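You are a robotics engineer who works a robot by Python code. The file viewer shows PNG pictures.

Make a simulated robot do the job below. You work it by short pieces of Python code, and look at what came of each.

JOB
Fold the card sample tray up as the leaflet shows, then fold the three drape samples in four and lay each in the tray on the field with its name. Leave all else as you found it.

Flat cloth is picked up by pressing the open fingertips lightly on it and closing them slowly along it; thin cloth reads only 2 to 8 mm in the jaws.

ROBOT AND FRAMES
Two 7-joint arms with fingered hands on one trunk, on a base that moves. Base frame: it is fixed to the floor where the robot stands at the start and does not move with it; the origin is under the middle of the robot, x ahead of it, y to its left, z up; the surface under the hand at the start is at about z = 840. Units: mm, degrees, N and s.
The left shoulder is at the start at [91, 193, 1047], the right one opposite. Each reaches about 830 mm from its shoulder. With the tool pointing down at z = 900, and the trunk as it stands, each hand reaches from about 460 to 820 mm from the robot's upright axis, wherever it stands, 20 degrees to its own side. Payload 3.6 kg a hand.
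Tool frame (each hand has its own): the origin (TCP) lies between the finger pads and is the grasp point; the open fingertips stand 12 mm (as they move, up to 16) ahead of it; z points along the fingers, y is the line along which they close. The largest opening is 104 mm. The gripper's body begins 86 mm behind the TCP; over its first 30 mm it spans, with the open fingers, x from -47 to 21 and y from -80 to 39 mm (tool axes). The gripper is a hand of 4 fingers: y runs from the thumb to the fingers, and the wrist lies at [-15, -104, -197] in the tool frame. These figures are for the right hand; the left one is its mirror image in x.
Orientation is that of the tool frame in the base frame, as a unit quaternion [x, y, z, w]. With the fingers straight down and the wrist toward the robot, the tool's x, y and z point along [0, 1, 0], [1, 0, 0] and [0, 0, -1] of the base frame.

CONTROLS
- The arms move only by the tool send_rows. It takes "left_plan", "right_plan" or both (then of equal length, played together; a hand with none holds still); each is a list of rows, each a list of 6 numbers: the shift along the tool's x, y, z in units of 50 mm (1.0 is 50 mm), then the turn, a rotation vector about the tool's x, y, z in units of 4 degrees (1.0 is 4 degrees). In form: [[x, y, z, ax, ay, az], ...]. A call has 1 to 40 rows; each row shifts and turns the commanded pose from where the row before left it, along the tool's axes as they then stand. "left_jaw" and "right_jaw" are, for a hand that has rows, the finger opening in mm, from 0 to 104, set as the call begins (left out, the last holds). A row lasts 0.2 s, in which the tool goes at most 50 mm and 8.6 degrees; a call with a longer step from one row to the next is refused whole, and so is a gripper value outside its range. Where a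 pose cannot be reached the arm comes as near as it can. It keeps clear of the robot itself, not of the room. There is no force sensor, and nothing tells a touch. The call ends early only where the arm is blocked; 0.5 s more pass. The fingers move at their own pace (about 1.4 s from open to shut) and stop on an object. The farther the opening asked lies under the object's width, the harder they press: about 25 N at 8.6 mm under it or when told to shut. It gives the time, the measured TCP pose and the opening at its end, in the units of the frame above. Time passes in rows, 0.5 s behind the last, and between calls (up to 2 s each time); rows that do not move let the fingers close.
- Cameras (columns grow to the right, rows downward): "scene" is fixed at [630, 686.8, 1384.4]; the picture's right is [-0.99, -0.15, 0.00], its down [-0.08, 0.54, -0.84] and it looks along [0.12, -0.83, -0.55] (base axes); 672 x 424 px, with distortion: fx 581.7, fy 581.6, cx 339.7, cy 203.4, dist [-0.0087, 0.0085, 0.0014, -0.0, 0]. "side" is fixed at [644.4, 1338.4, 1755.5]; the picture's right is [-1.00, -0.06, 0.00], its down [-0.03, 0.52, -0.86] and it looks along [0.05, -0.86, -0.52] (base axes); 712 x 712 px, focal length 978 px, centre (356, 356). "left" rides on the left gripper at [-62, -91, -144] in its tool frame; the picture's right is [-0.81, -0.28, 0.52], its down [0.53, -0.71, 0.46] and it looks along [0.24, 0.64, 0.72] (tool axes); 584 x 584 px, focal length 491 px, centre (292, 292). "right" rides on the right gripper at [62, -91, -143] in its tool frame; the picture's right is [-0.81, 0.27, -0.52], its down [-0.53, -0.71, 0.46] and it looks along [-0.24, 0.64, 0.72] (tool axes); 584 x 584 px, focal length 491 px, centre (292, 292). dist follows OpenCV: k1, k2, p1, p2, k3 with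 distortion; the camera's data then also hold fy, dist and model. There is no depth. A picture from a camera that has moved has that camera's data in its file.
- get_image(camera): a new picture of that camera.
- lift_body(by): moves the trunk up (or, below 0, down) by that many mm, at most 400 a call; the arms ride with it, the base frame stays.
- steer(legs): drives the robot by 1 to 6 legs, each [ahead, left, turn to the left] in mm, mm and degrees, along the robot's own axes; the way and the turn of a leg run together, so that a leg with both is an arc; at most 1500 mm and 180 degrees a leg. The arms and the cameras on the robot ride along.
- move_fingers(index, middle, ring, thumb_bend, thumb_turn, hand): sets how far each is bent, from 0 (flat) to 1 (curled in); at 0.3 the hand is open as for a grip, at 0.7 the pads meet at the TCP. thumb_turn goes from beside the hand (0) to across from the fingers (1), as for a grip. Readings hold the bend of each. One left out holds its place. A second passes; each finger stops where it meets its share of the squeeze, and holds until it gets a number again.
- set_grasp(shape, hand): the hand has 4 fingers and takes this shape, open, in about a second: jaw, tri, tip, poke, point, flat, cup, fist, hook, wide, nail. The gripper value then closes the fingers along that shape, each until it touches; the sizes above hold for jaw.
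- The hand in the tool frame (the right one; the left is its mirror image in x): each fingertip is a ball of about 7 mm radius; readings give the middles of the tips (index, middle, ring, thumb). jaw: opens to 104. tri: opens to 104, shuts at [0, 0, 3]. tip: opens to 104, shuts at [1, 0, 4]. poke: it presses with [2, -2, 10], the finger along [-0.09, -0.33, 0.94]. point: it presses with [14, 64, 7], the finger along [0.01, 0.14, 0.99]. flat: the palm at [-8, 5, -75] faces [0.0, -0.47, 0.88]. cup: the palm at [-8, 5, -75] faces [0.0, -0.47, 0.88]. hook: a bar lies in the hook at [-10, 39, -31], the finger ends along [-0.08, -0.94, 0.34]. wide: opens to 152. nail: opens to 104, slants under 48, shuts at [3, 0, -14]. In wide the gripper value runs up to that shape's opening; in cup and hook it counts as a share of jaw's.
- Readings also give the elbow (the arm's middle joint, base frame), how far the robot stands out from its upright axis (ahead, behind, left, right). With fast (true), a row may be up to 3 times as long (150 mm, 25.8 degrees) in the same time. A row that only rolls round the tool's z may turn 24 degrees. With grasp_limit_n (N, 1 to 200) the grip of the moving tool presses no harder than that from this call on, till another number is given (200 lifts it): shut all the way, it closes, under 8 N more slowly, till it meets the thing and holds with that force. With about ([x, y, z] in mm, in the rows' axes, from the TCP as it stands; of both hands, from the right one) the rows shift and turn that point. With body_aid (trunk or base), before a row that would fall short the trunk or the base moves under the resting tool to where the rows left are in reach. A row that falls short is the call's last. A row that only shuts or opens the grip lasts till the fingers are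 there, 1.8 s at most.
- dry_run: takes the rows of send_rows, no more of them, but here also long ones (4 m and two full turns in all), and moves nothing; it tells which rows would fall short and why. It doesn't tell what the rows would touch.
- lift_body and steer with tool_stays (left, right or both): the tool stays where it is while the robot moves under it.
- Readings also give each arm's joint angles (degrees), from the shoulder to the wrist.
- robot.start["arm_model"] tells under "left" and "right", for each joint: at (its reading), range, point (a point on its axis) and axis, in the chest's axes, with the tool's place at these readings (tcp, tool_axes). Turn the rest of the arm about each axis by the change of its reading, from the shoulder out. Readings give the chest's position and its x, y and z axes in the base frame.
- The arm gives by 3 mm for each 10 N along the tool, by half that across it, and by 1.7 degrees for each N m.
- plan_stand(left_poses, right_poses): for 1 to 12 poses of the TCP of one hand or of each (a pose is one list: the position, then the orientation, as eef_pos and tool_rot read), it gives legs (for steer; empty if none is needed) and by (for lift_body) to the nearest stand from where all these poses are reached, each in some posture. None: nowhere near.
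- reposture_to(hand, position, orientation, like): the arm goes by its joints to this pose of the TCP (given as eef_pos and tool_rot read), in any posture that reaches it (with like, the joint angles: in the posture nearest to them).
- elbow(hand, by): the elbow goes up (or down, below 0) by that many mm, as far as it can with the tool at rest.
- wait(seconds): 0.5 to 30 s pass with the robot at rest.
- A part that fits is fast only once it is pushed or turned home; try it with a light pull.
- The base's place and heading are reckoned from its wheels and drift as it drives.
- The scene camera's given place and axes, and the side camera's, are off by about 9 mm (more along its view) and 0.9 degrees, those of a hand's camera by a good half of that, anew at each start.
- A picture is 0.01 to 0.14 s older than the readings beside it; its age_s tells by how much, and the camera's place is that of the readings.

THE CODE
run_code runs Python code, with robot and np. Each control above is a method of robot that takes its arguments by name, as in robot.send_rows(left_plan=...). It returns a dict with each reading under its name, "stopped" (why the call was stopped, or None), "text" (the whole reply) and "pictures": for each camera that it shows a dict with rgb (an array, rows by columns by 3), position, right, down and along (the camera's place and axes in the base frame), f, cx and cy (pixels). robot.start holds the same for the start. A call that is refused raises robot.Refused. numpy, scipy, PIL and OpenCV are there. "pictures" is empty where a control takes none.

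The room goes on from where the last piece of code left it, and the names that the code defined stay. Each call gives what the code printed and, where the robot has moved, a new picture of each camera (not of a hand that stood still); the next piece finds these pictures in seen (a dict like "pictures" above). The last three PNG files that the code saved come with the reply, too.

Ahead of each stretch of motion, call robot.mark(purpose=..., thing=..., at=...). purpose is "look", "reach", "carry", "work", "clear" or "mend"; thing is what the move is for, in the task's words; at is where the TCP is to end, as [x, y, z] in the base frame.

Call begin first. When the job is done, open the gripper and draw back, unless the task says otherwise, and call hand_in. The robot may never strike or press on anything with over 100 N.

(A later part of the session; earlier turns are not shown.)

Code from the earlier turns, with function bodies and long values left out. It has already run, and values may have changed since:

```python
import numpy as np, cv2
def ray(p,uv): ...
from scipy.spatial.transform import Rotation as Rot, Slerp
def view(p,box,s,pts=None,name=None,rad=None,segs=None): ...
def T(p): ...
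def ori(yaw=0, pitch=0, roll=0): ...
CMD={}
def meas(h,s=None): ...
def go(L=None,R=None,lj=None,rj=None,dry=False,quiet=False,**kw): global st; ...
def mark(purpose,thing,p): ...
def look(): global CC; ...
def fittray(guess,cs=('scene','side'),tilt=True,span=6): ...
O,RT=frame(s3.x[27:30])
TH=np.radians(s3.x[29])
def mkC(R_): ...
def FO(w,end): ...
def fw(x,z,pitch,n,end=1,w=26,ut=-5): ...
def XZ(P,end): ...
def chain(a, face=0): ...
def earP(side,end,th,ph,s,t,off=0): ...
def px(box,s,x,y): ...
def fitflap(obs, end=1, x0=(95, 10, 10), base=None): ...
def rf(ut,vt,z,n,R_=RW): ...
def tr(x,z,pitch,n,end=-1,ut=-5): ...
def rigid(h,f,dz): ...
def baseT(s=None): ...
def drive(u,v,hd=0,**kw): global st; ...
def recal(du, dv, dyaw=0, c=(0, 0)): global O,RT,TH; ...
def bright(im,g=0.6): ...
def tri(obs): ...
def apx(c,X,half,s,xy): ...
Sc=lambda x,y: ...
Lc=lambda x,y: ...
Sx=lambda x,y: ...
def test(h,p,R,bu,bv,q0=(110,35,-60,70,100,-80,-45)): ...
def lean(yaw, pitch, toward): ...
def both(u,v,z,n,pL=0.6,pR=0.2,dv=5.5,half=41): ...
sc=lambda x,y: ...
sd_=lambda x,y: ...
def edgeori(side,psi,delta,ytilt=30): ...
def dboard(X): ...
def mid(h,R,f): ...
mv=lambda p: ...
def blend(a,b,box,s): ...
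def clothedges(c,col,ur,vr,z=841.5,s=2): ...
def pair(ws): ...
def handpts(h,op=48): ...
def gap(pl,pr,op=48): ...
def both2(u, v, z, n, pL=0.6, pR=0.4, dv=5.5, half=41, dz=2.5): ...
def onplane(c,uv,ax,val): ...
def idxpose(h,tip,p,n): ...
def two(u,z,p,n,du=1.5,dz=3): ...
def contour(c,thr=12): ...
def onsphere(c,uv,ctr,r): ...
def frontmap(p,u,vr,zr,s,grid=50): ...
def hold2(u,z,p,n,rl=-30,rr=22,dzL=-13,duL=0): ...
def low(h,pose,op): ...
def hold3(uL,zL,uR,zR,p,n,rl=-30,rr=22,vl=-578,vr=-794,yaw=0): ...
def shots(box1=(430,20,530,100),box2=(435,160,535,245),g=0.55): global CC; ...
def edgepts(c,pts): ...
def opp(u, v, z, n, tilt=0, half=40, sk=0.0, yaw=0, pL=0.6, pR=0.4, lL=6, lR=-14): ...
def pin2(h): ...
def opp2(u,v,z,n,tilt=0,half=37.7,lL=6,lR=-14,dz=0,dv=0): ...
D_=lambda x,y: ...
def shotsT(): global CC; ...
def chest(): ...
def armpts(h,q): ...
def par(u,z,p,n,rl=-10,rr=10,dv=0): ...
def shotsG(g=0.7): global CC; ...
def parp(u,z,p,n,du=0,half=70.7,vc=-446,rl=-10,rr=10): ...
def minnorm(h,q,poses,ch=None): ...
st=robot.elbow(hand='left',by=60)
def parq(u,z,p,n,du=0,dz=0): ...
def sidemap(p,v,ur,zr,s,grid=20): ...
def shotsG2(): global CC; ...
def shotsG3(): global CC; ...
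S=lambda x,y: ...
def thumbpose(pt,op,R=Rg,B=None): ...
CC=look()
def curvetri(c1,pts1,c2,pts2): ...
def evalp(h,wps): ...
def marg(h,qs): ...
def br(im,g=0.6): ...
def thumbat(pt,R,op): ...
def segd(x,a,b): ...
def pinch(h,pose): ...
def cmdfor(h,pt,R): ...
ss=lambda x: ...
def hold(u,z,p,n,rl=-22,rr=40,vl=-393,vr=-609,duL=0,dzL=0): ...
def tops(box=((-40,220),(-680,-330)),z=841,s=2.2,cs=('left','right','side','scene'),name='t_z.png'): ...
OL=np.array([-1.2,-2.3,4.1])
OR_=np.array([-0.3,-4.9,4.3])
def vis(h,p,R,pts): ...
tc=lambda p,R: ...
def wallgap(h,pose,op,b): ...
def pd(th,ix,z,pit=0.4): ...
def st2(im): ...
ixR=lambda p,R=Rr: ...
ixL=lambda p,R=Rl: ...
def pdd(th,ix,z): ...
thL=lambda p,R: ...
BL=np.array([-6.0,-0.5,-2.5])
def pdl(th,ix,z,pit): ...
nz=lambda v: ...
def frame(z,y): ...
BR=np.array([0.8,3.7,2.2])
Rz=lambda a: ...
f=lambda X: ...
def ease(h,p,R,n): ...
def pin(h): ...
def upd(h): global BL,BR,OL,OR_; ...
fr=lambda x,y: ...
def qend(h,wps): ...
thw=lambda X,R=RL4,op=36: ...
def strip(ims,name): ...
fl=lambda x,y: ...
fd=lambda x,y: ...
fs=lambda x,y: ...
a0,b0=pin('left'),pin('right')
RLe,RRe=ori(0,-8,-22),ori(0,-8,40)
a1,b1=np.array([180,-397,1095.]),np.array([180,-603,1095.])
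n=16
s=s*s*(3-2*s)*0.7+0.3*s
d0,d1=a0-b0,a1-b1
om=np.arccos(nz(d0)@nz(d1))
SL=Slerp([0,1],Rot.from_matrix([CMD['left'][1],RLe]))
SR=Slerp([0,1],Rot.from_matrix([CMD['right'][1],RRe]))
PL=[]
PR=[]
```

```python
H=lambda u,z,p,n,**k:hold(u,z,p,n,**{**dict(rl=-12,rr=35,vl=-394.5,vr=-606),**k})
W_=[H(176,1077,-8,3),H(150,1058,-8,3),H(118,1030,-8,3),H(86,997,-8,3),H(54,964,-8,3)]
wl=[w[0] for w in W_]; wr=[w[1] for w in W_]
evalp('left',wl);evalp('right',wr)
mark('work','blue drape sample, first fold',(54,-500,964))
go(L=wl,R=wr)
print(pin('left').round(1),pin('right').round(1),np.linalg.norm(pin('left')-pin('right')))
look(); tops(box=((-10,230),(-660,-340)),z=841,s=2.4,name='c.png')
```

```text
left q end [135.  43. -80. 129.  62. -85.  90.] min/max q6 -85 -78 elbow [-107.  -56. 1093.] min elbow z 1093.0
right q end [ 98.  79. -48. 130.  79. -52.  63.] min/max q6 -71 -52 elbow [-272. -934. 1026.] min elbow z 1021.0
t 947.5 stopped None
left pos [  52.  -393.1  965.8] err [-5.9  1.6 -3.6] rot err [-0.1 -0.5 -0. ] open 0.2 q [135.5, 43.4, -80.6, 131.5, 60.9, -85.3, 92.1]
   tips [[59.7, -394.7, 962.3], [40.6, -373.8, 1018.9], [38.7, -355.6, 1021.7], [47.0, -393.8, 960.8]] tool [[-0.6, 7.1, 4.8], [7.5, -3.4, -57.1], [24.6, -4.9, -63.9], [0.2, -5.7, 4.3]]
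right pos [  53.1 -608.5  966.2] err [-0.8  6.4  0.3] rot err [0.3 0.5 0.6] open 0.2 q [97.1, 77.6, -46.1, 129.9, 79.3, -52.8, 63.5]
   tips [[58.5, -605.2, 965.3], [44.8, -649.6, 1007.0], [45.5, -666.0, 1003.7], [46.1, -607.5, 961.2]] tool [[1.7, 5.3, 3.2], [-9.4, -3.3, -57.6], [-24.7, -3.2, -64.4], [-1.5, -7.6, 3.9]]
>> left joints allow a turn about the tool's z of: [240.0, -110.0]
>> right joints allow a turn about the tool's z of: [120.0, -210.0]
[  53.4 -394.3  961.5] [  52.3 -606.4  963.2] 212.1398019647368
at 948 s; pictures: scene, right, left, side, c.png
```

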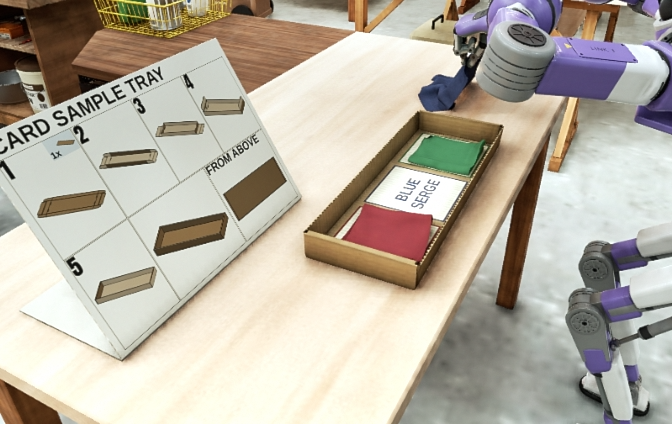

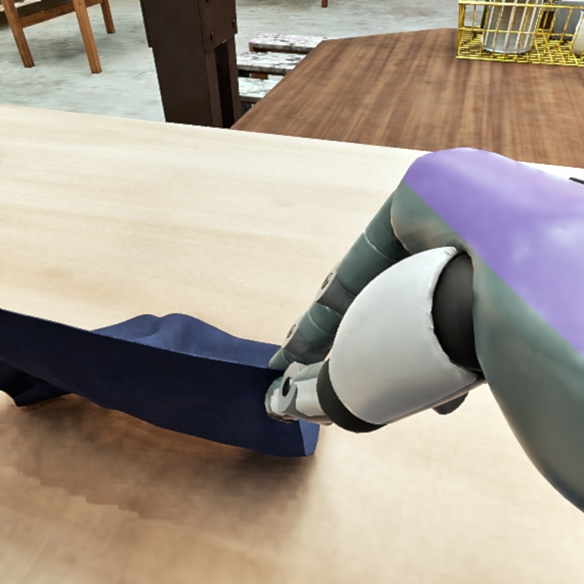

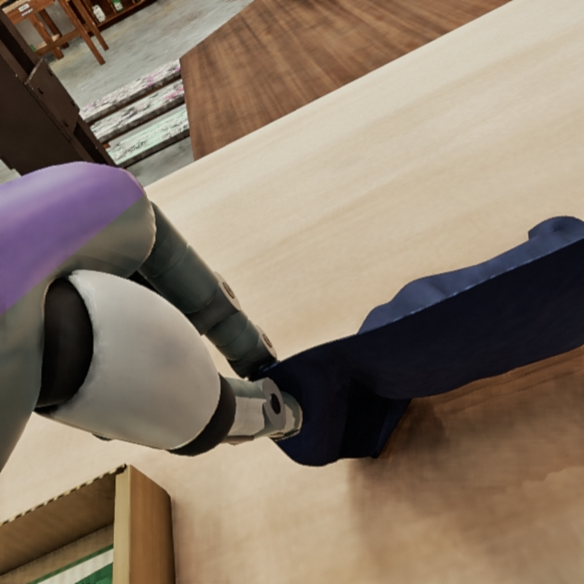

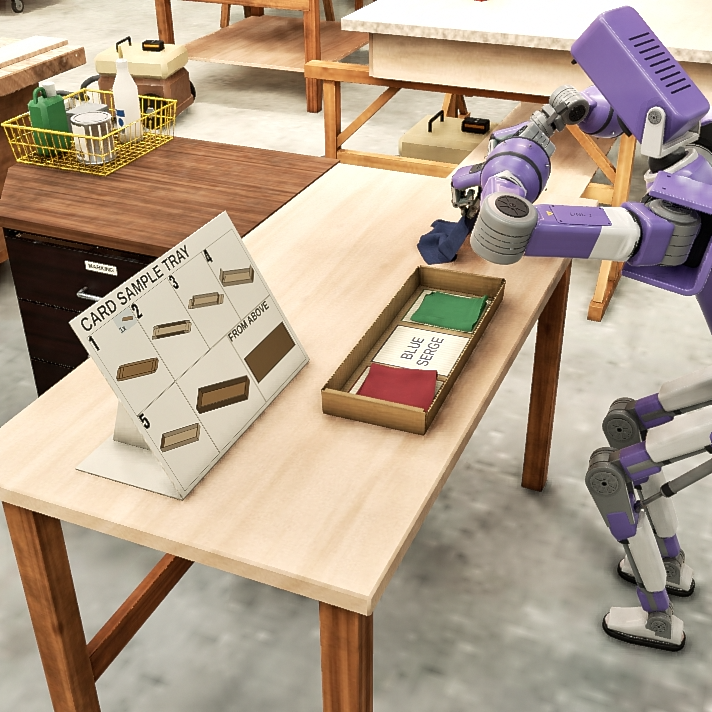

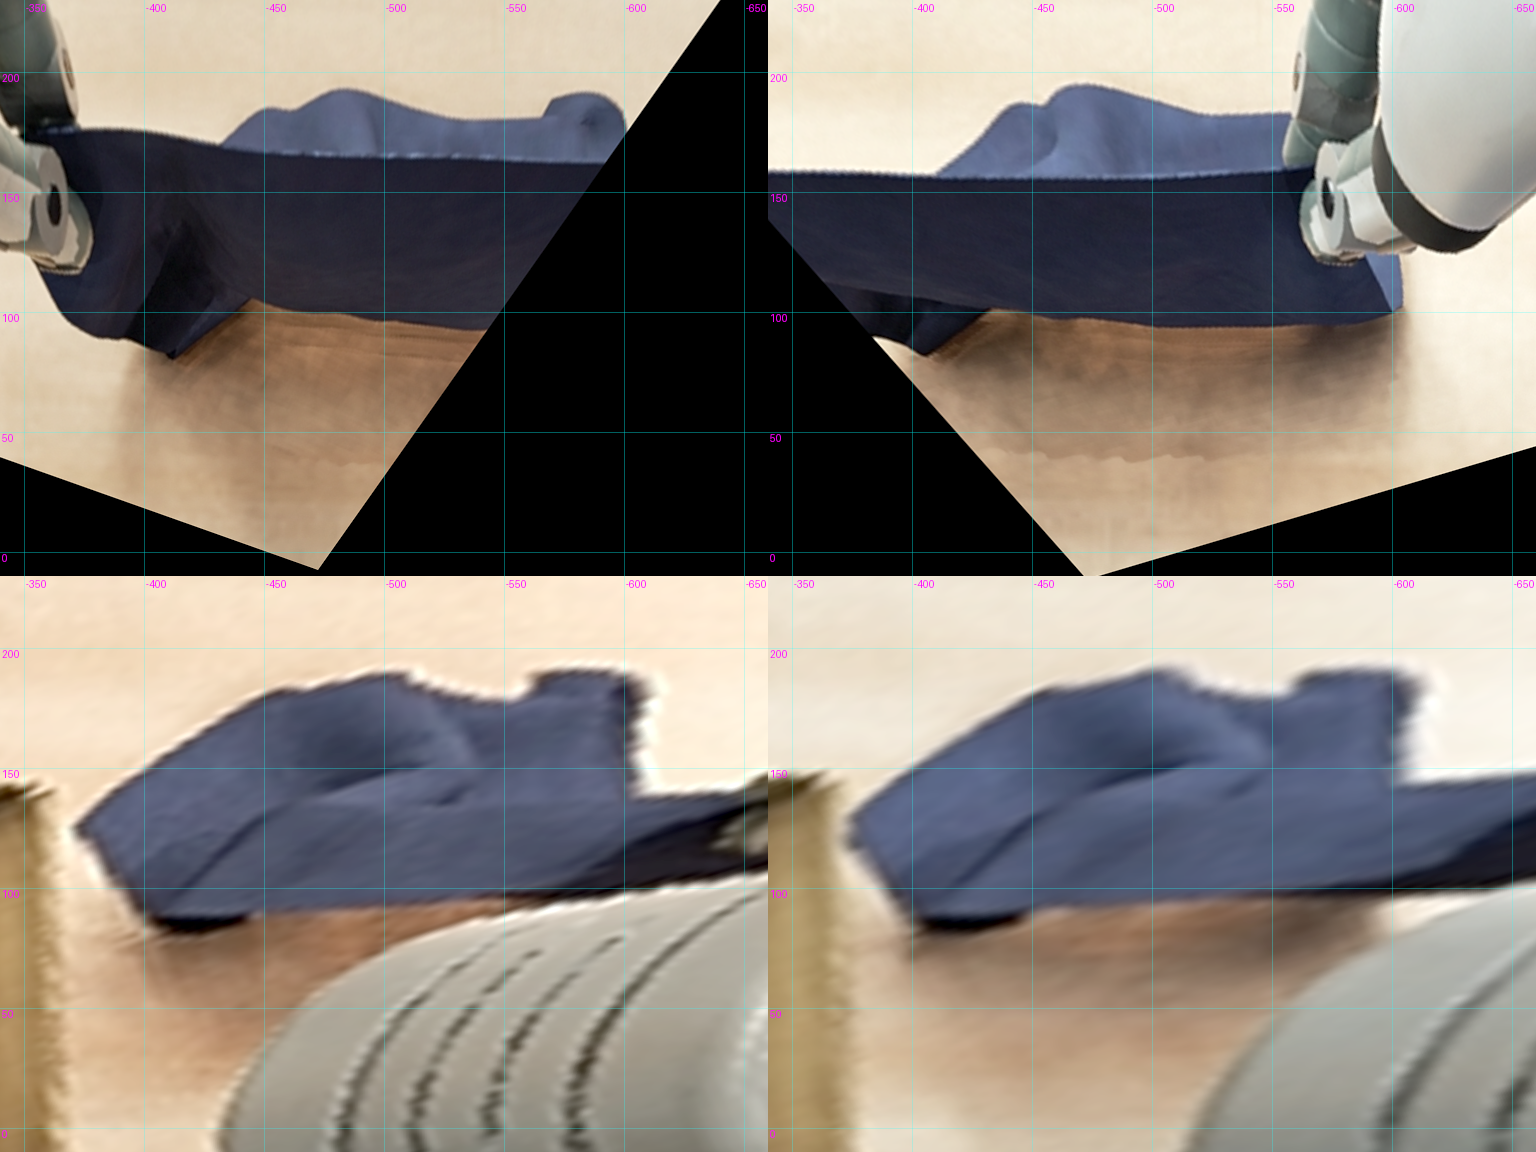

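```python
W_=[H(110,1030,-10,3),H(185,1085,-14,3),H(262,1088,-18,4)]
W2=[H(250,1070,-18,2),H(220,1058,-16,3),H(175,1050,-13,4)]
for Wx in (W_+W2,):
    evalp('left',[w[0] for w in Wx]);evalp('right',[w[1] for w in Wx]); r=go(L=[w[0] for w in Wx],R=[w[1] for w in Wx],dry=True)
if r['text'].startswith('every'):
    mark('mend','blue drape sample, first fold',(175,-500,1050))
    go(L=[w[0] for w in W_],R=[w[1] for w in W_])
    print(pin('left').round(1),pin('right').round(1),np.linalg.norm(pin('left')-pin('right')))
```

```text
left q end [141.  34. -78. 100.  64. -77.  70.] min/max q6 -84 -69 elbow [ -88.  -94. 1122.] min elbow z 1103.0
right q end [112.  56. -45. 101.  79. -64.  49.] min/max q6 -68 -56 elbow [-161. -878. 1019.] min elbow z 1019.0
left rows 19 max step [34.1  1.3]
right rows 19 max step [34.2  1.3]
every row is in reach
left fingertips at the last pose, as now bent (base frame): [[659.0, -604.0, 1050.0], [644.0, -576.0, 1105.0], [648.0, -558.0, 1108.0], [647.0, -599.0, 1048.0]]
right fingertips at the last pose, as now bent (base frame): [[589.0, -800.0, 1052.0], [557.0, -837.0, 1093.0], [551.0, -853.0, 1089.0], [577.0, -800.0, 1047.0]]
t 950.3 stopped None
left pos [ 258.9 -392.6 1091.7] err [-6.3  2.1 -1.4] rot err [-0.  -0.5  0. ] open 0.2 q [140.2, 26.8, -77.4, 79.8, 61.1, -69.4, 58.5]
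   tips [[267.1, -394.2, 1089.6], [238.5, -373.4, 1142.1], [236.1, -355.3, 1144.6], [254.8, -393.3, 1085.9]] tool [[-0.6, 7.1, 4.8], [7.5, -3.4, -57.1], [24.6, -4.9, -63.9], [0.2, -5.7, 4.3]]
right pos [ 263.4 -606.8 1088.8] err [ 2.   8.1 -1.2] rot err [0.3 0.2 0.4] open 0.2 q [119.8, 42.3, -49.3, 77.2, 78.2, -60.6, 35.4]
   tips [[267.7, -602.9, 1088.4], [247.7, -647.8, 1127.4], [248.9, -664.2, 1124.2], [257.3, -605.8, 1082.6]] tool [[2.1, 4.0, 3.6], [-9.4, -3.3, -57.6], [-24.7, -3.2, -64.4], [-1.5, -7.6, 3.9]]
>> left joints allow a turn about the tool's z of: [80.0, -80.0]
>> right joints allow a turn about the tool's z of: [90.0, -60.0]
[ 261.  -393.7 1087.7] [ 262.5 -604.4 1085.5] 210.64046674832267
at 951 s; pictures: scene, right, left, side
```

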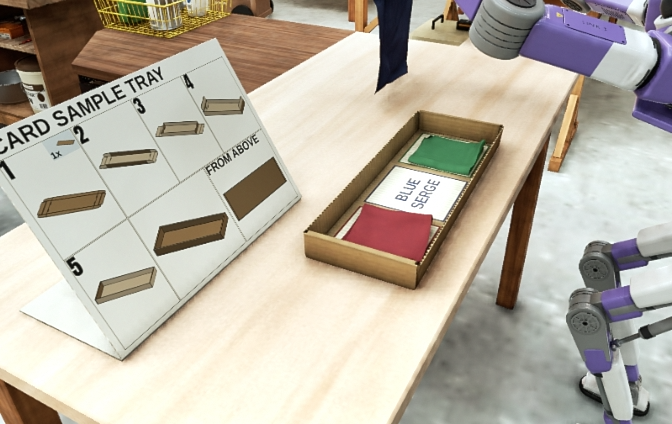

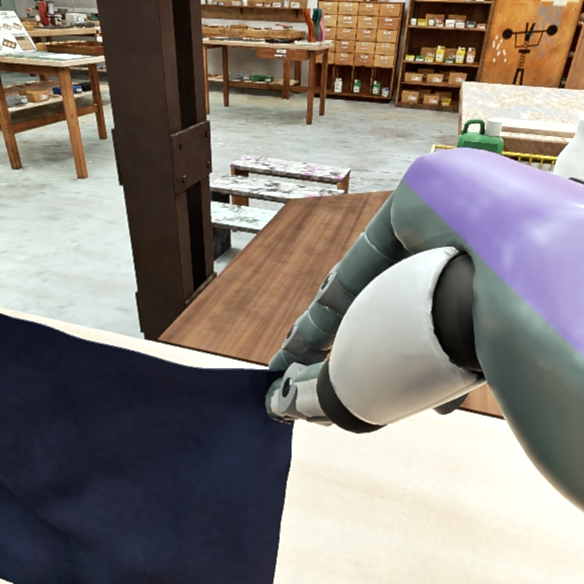

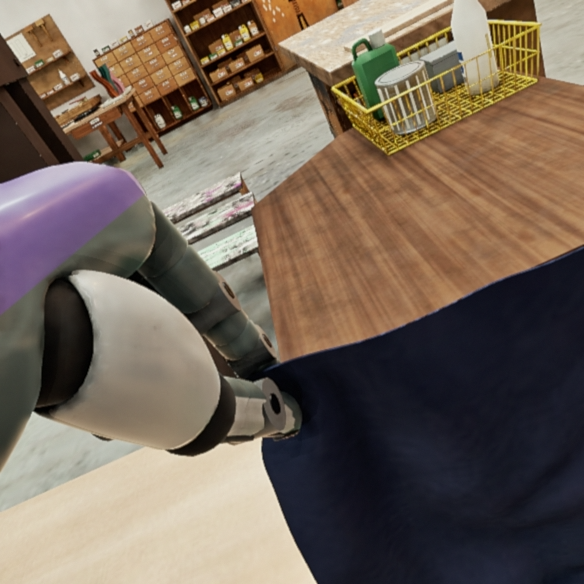

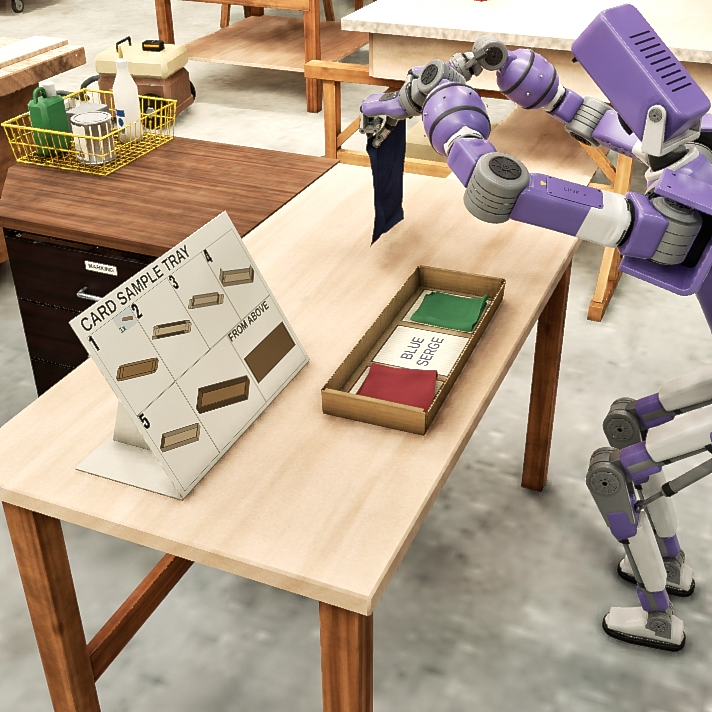

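```python
look(); look()
strip([br(view(CC['left'],(150,280,584,584),1.8),0.3),br(view(CC['right'],(0,280,434,584),1.8),0.3),br(view(CC['side'],(350,120,430,260),5),0.35),br(view(CC['scene'],(350,0,420,110),6),0.35)],'c.png')
```

```text
offsets [0, 781, 1562, 1962] (2382, 700)
at 952 s; pictures: none, as the robot has not moved
```

View /workdir/runs/start0/c.png

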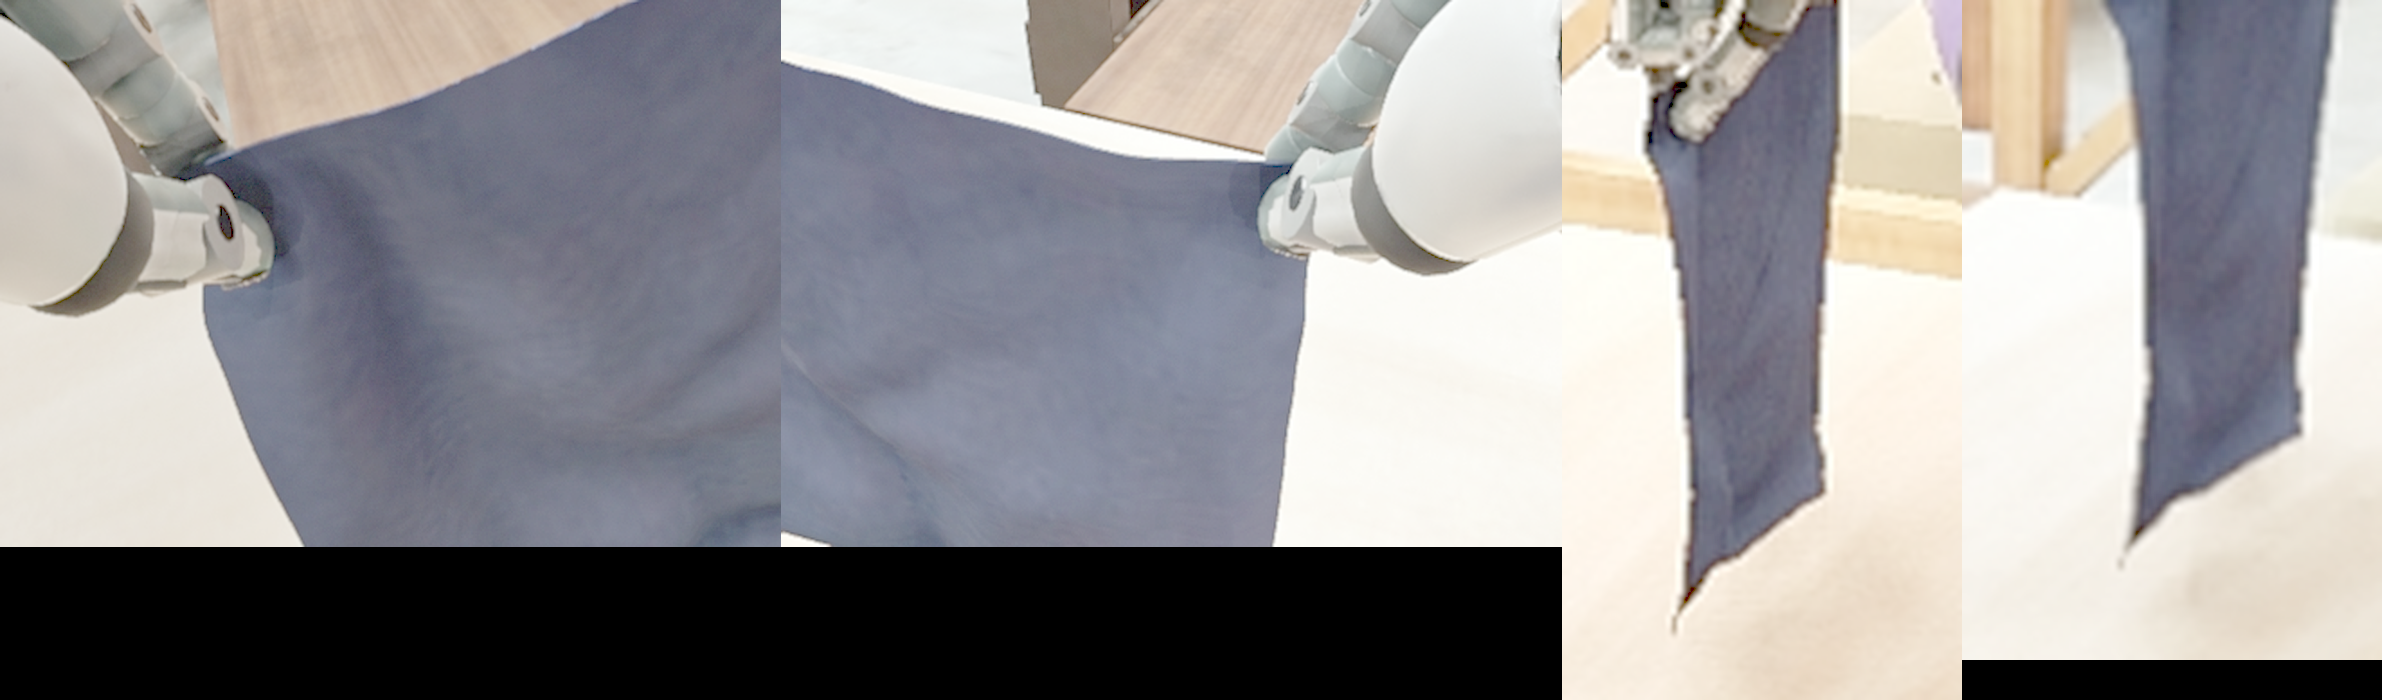

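```python
upd('left');upd('right')
W2=[H(250,1068,-18,2),H(218,1056,-16,3),H(172,1044,-13,4)]
mark('work','blue drape sample, first fold',(172,-500,1044))
go(L=[w[0] for w in W2],R=[w[1] for w in W2])
print(pin('left').round(1),pin('right').round(1),np.linalg.norm(pin('left')-pin('right')))
look(); tops(box=((90,290),(-660,-340)),z=841,s=2.4,name='c.png')
```

```text
t 953.8 stopped None
left pos [ 170.  -393.7 1047.9] err [-6.7  1.8 -1.6] rot err [-0.1 -0.4  0.3] open 0.2 q [139.0, 35.5, -77.6, 103.4, 62.5, -78.4, 72.5]
   tips [[177.9, -395.2, 1045.1], [154.0, -374.4, 1099.9], [151.8, -356.3, 1102.5], [165.4, -394.4, 1042.4]] tool [[-0.6, 7.1, 4.8], [7.5, -3.4, -57.1], [24.6, -4.9, -63.9], [0.2, -5.7, 4.3]]
right pos [ 171.2 -610.  1050.5] err [0.  6.6 2.1] rot err [0.2 0.6 0.7] open 0.2 q [111.5, 56.1, -46.3, 101.8, 79.5, -63.8, 49.5]
   tips [[175.4, -606.2, 1049.7], [159.5, -651.0, 1090.5], [160.4, -667.4, 1087.3], [164.6, -609.0, 1044.9]] tool [[2.1, 4.0, 3.6], [-9.4, -3.3, -57.6], [-24.7, -3.2, -64.4], [-1.5, -7.6, 3.9]]
>> left joints allow a turn about the tool's z of: [140.0, -120.0]
>> right joints allow a turn about the tool's z of: [140.0, -120.0]
[ 171.7 -394.8 1043.8] [ 170.  -607.6 1047.3] 212.82060257055775
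at 955 s; pictures: scene, right, left, side, c.png
```

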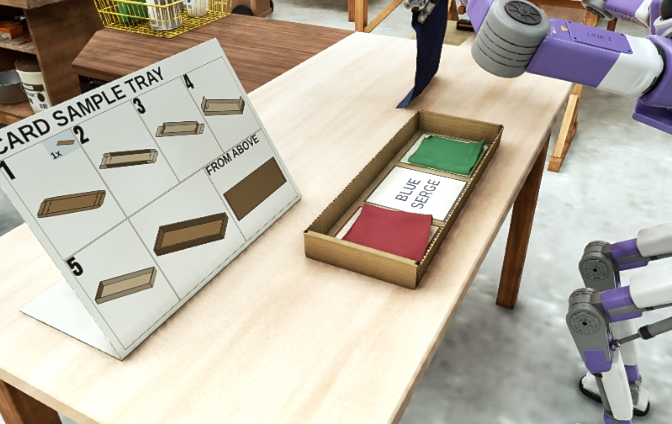

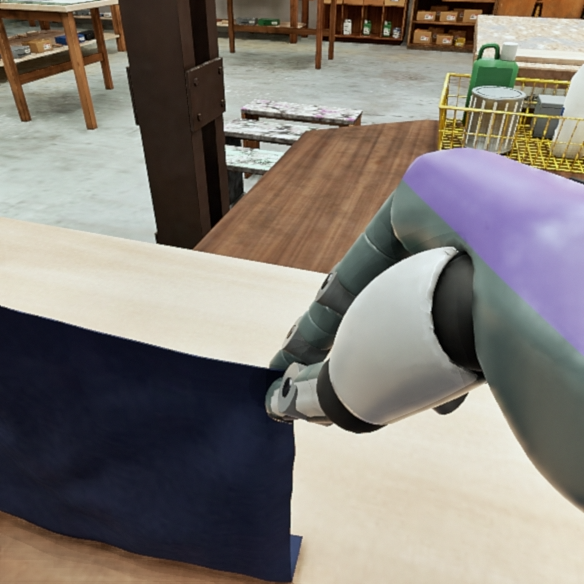

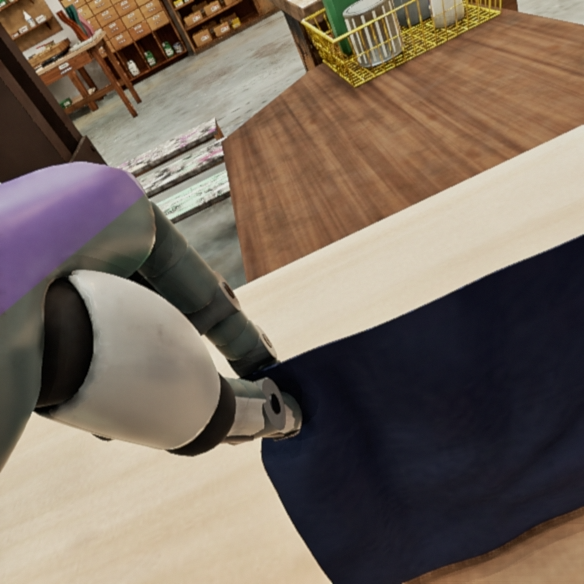

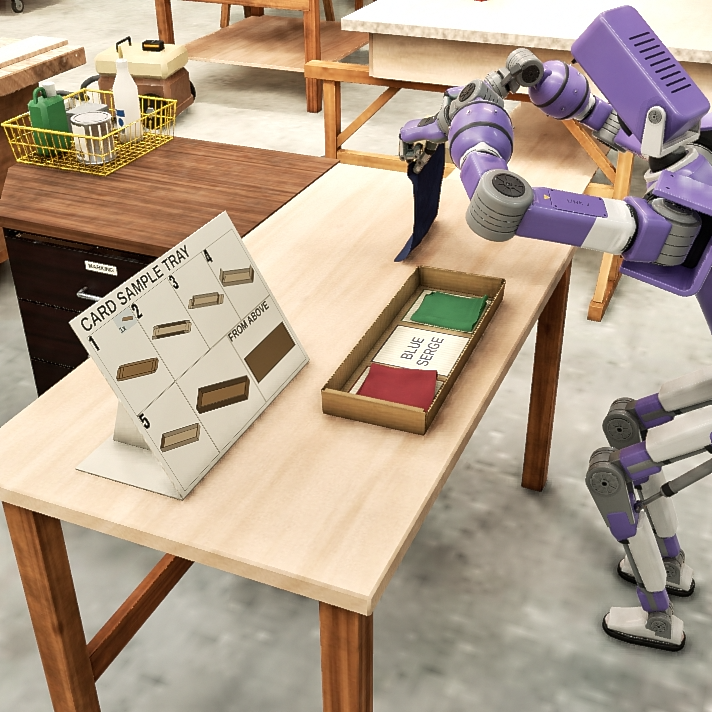

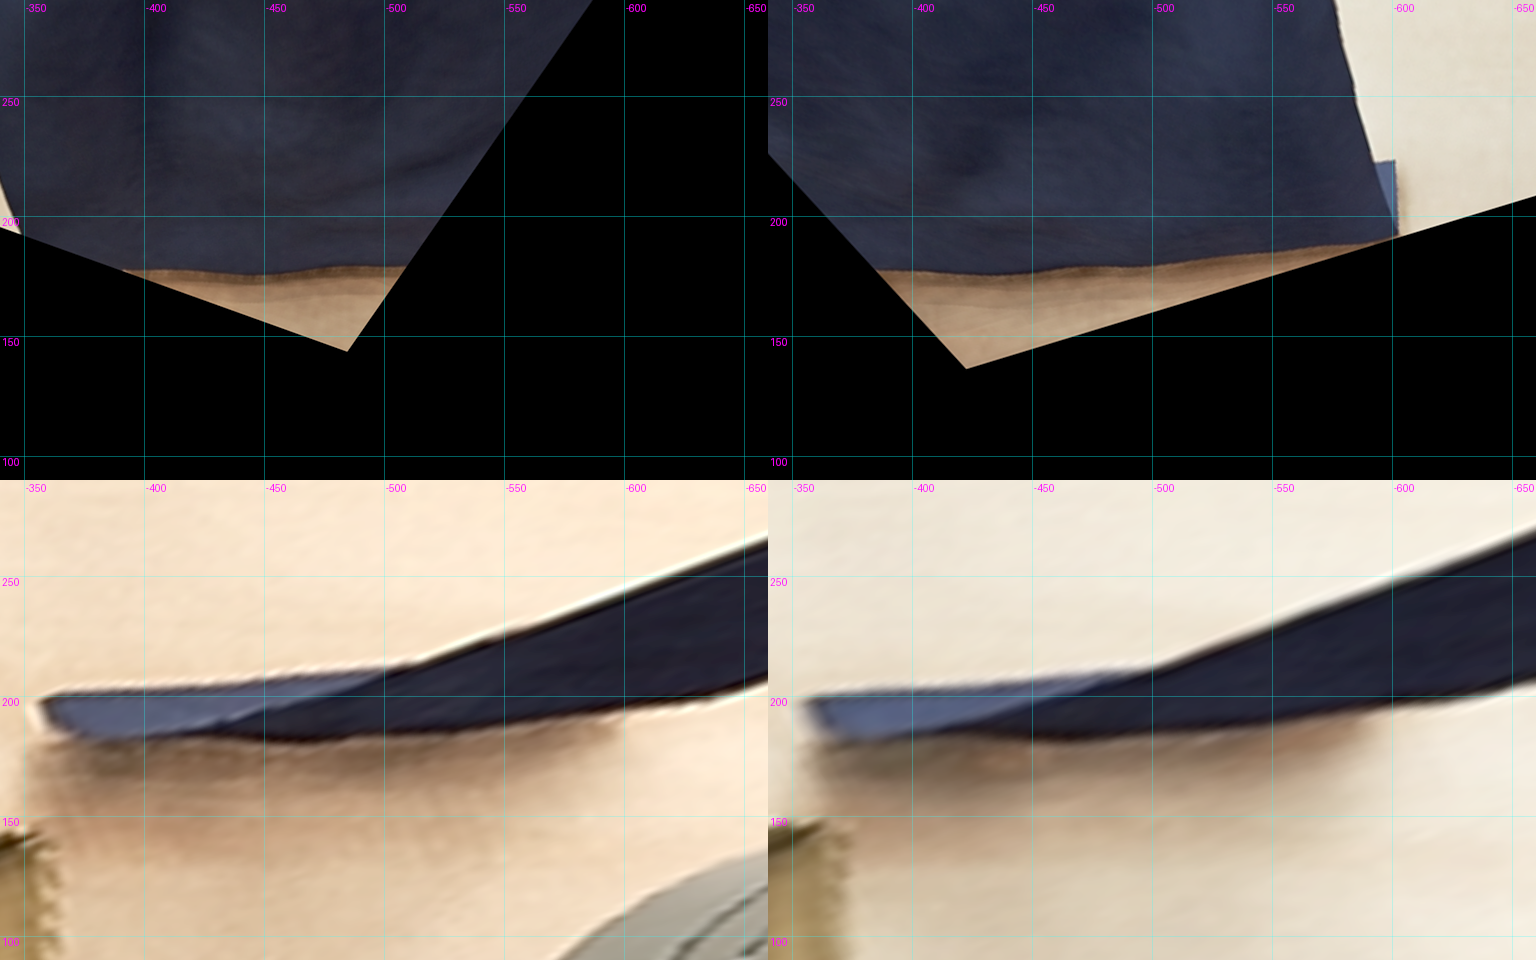

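```python
def onpinch(h,uv):
    p=CC[h]; d=ray(p,np.array(uv,float)); P=pin(h); n=meas(h)[1][:,1]
    return p['position']+d*((P-p['position'])@n)/(d@n)-P
strip([br(view(CC['left'],(200,300,400,500),5),0.35),br(view(CC['right'],(170,300,370,500),5),0.35)],'c.png')
def edgecol(c,x,y0,y1):
    g=CC[c]['rgb'][y0:y1,x].astype(float).mean(1); k=np.argmax(g<55); return y0+k-0.5
def edgerow(c,y,x0,x1,sg):
    g=CC[c]['rgb'][y,x0:x1].astype(float).mean(1); k=np.argmax(g<55) if sg>0 else len(g)-np.argmax(g[::-1]<55); return x0+k-0.5
print('L top',[onpinch('left',(x,edgecol('left',x,200,400))).round(1) for x in (285,310,350,400)])
print('L side',[onpinch('left',(edgerow('left',y,230,350,1),y)).round(1) for y in (445,460,480)])
print('R top',[onpinch('right',(x,edgecol('right',x,300,400))).round(1) for x in (262,230,190,140)])
print('R side',[onpinch('right',(edgerow('right',y,250,330,-1),y)).round(1) for y in (430,445,465)])
```

```text
offsets [0, 1000] (2000, 1000)
L top [array([ -3.5, -12.6,  15. ]), array([ -3.4, -21.7,  14.6]), array([ -2.7, -35.7,  12.1]), array([ -2.2, -53.6,  10.4])]
L side [array([  7.7,  17.6, -32.9]), array([ 10.9,  23. , -46.2]), array([ 16.4,  29.1, -69.5])]
R top [array([-1.6, 10.2,  6.7]), array([-1.5, 22.9,  5.5]), array([-1.5, 39.2,  5.1]), array([-2. , 60.1,  6.1])]
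R side [array([  7.9,   1.1, -36.1]), array([ 11. ,   1.5, -50.2]), array([ 15.8,   3.2, -72. ])]
at 955 s; pictures: c.png
```

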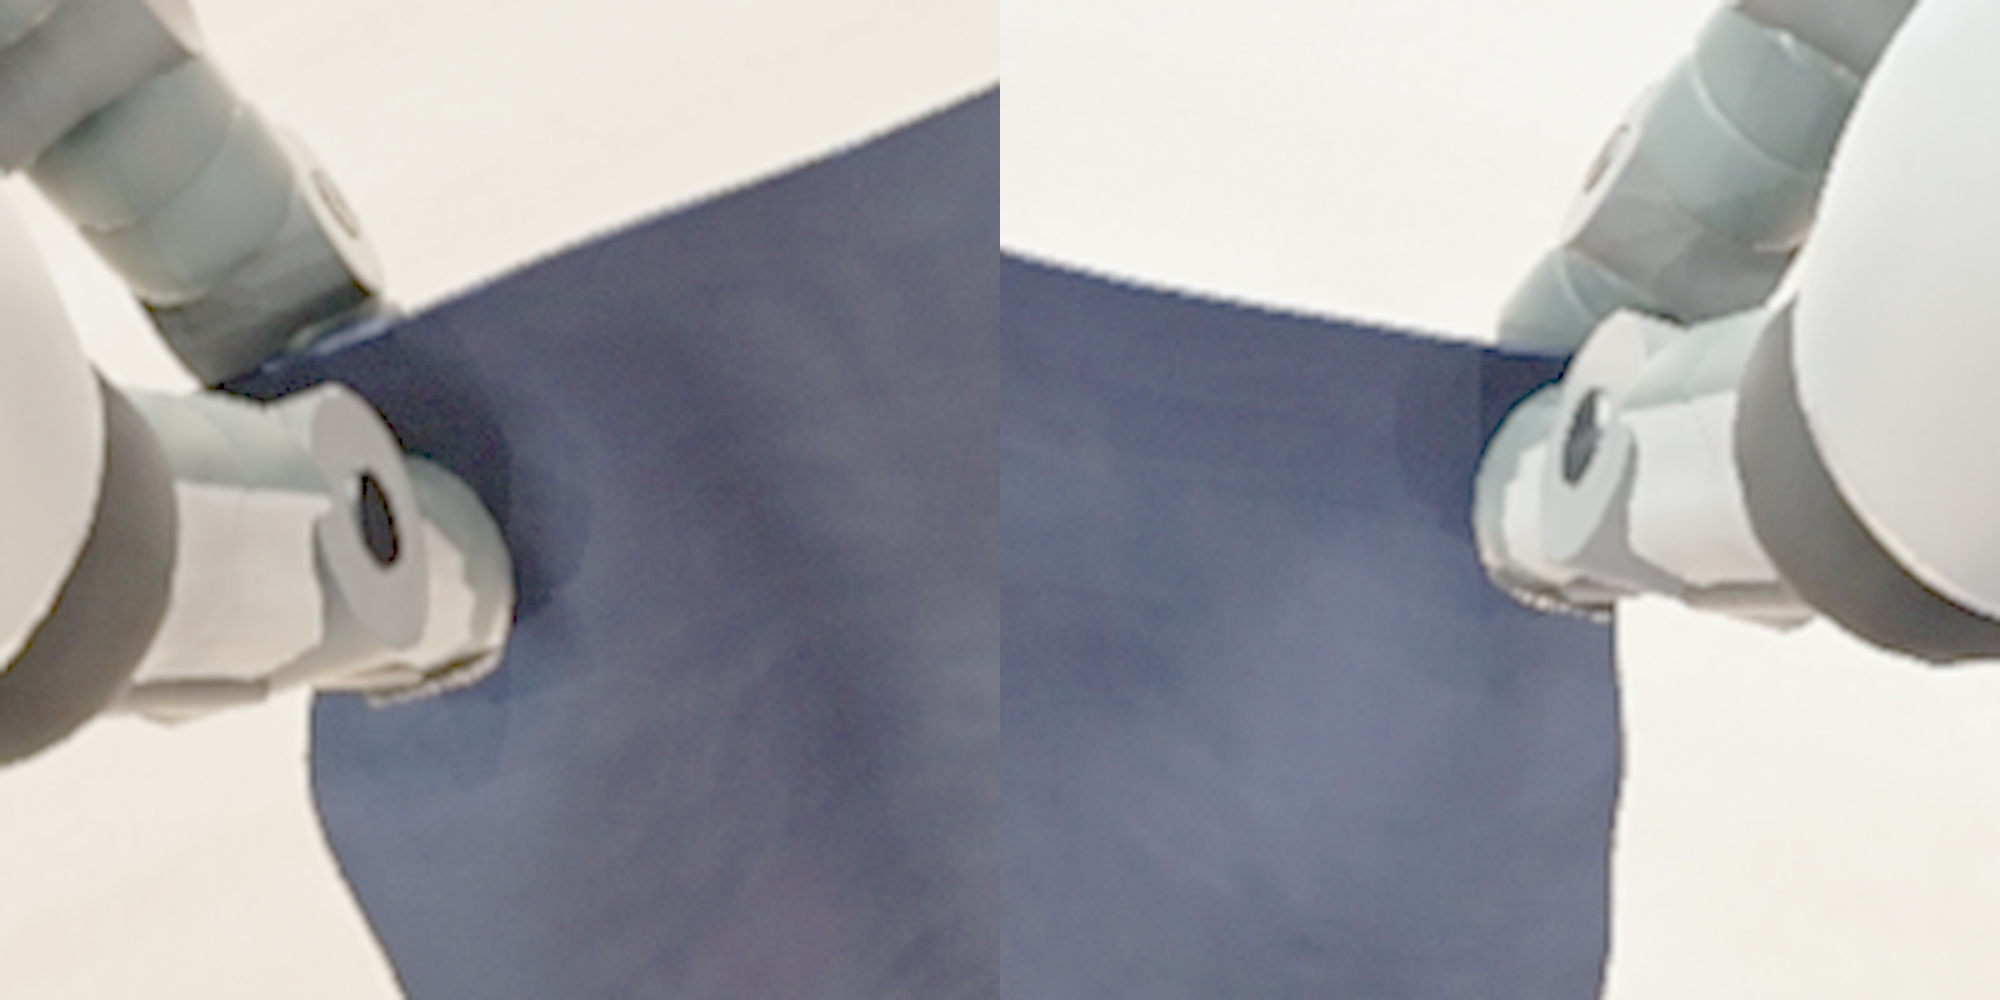

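View /workdir/runs/start0/c.png

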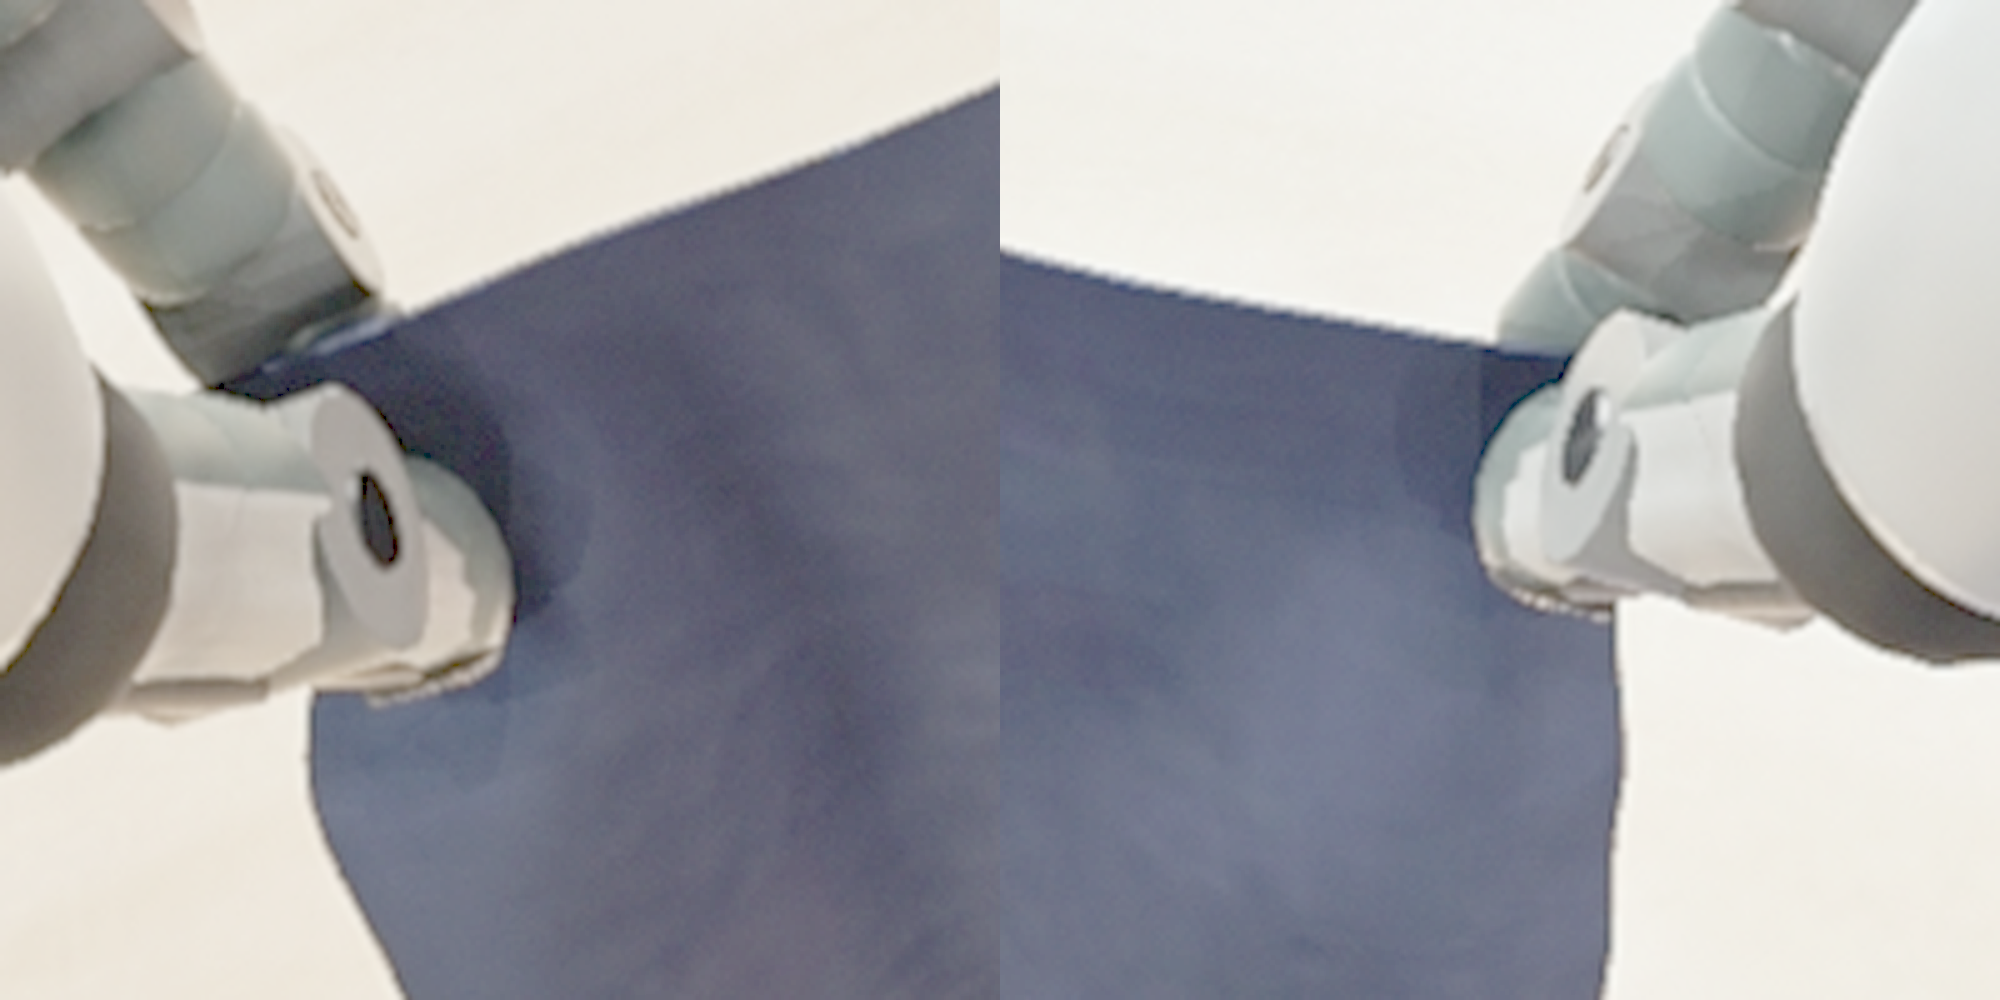

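```python
upd('left');upd('right')
H=lambda u,z,p,n,**k:hold(u,z,p,n,**{**dict(rl=-12,rr=35,vl=-394.5,vr=-604.5,dzL=-11),**k})
W2=[H(138,1028,-10,3),H(102,1003,-7,3),H(66,984,-3,3),H(30,976,0,3)]
evalp('left',[w[0] for w in W2]);evalp('right',[w[1] for w in W2])
mark('work','blue drape sample, first fold',(30,-500,976))
go(L=[w[0] for w in W2],R=[w[1] for w in W2])
print(pin('left').round(1),pin('right').round(1),np.linalg.norm(pin('left')-pin('right')))
look(); tops(box=((10,230),(-660,-340)),z=841,s=2.4,name='c.png')
```

```text
left q end [136.  42. -77. 127.  72. -88.  90.] min/max q6 -88 -79 elbow [-104.  -59. 1098.] min elbow z 1097.0
right q end [101.  77. -44. 129.  88. -62.  64.] min/max q6 -64 -62 elbow [-265. -930. 1028.] min elbow z 1015.0
t 957.6 stopped None
left pos [  29.5 -394.1  967.8] err [-6.5  1.1 -3.2] rot err [-0.  -0.1  0.2] open 0.2 q [136.3, 42.5, -78.0, 129.3, 71.5, -87.8, 91.1]
   tips [[36.6, -395.7, 963.2], [25.9, -374.9, 1022.1], [24.4, -356.7, 1025.2], [23.6, -394.1, 963.1]] tool [[-0.6, 7.1, 4.8], [7.5, -3.4, -57.1], [24.6, -4.9, -63.9], [1.0, -5.9, 4.6]]
right pos [  31.  -607.7  980. ] err [-0.8  5.7  3.2] rot err [0.2 0.1 0.9] open 0.2 q [102.2, 76.2, -45.8, 128.8, 87.9, -62.3, 64.3]
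   tips [[36.5, -603.3, 978.3], [28.4, -648.7, 1021.6], [28.7, -665.1, 1018.4], [23.4, -606.8, 976.0]] tool [[2.6, 5.6, 3.9], [-9.4, -3.3, -57.6], [-24.7, -3.2, -64.4], [-1.5, -7.6, 3.9]]
>> left joints allow a turn about the tool's z of: [240.0, -120.0]
>> right joints allow a turn about the tool's z of: [160.0, -210.0]
[  30.1 -394.9  963.2] [  29.9 -605.1  977.1] 210.65651638672807
at 958 s; pictures: scene, right, left, side, c.png
```

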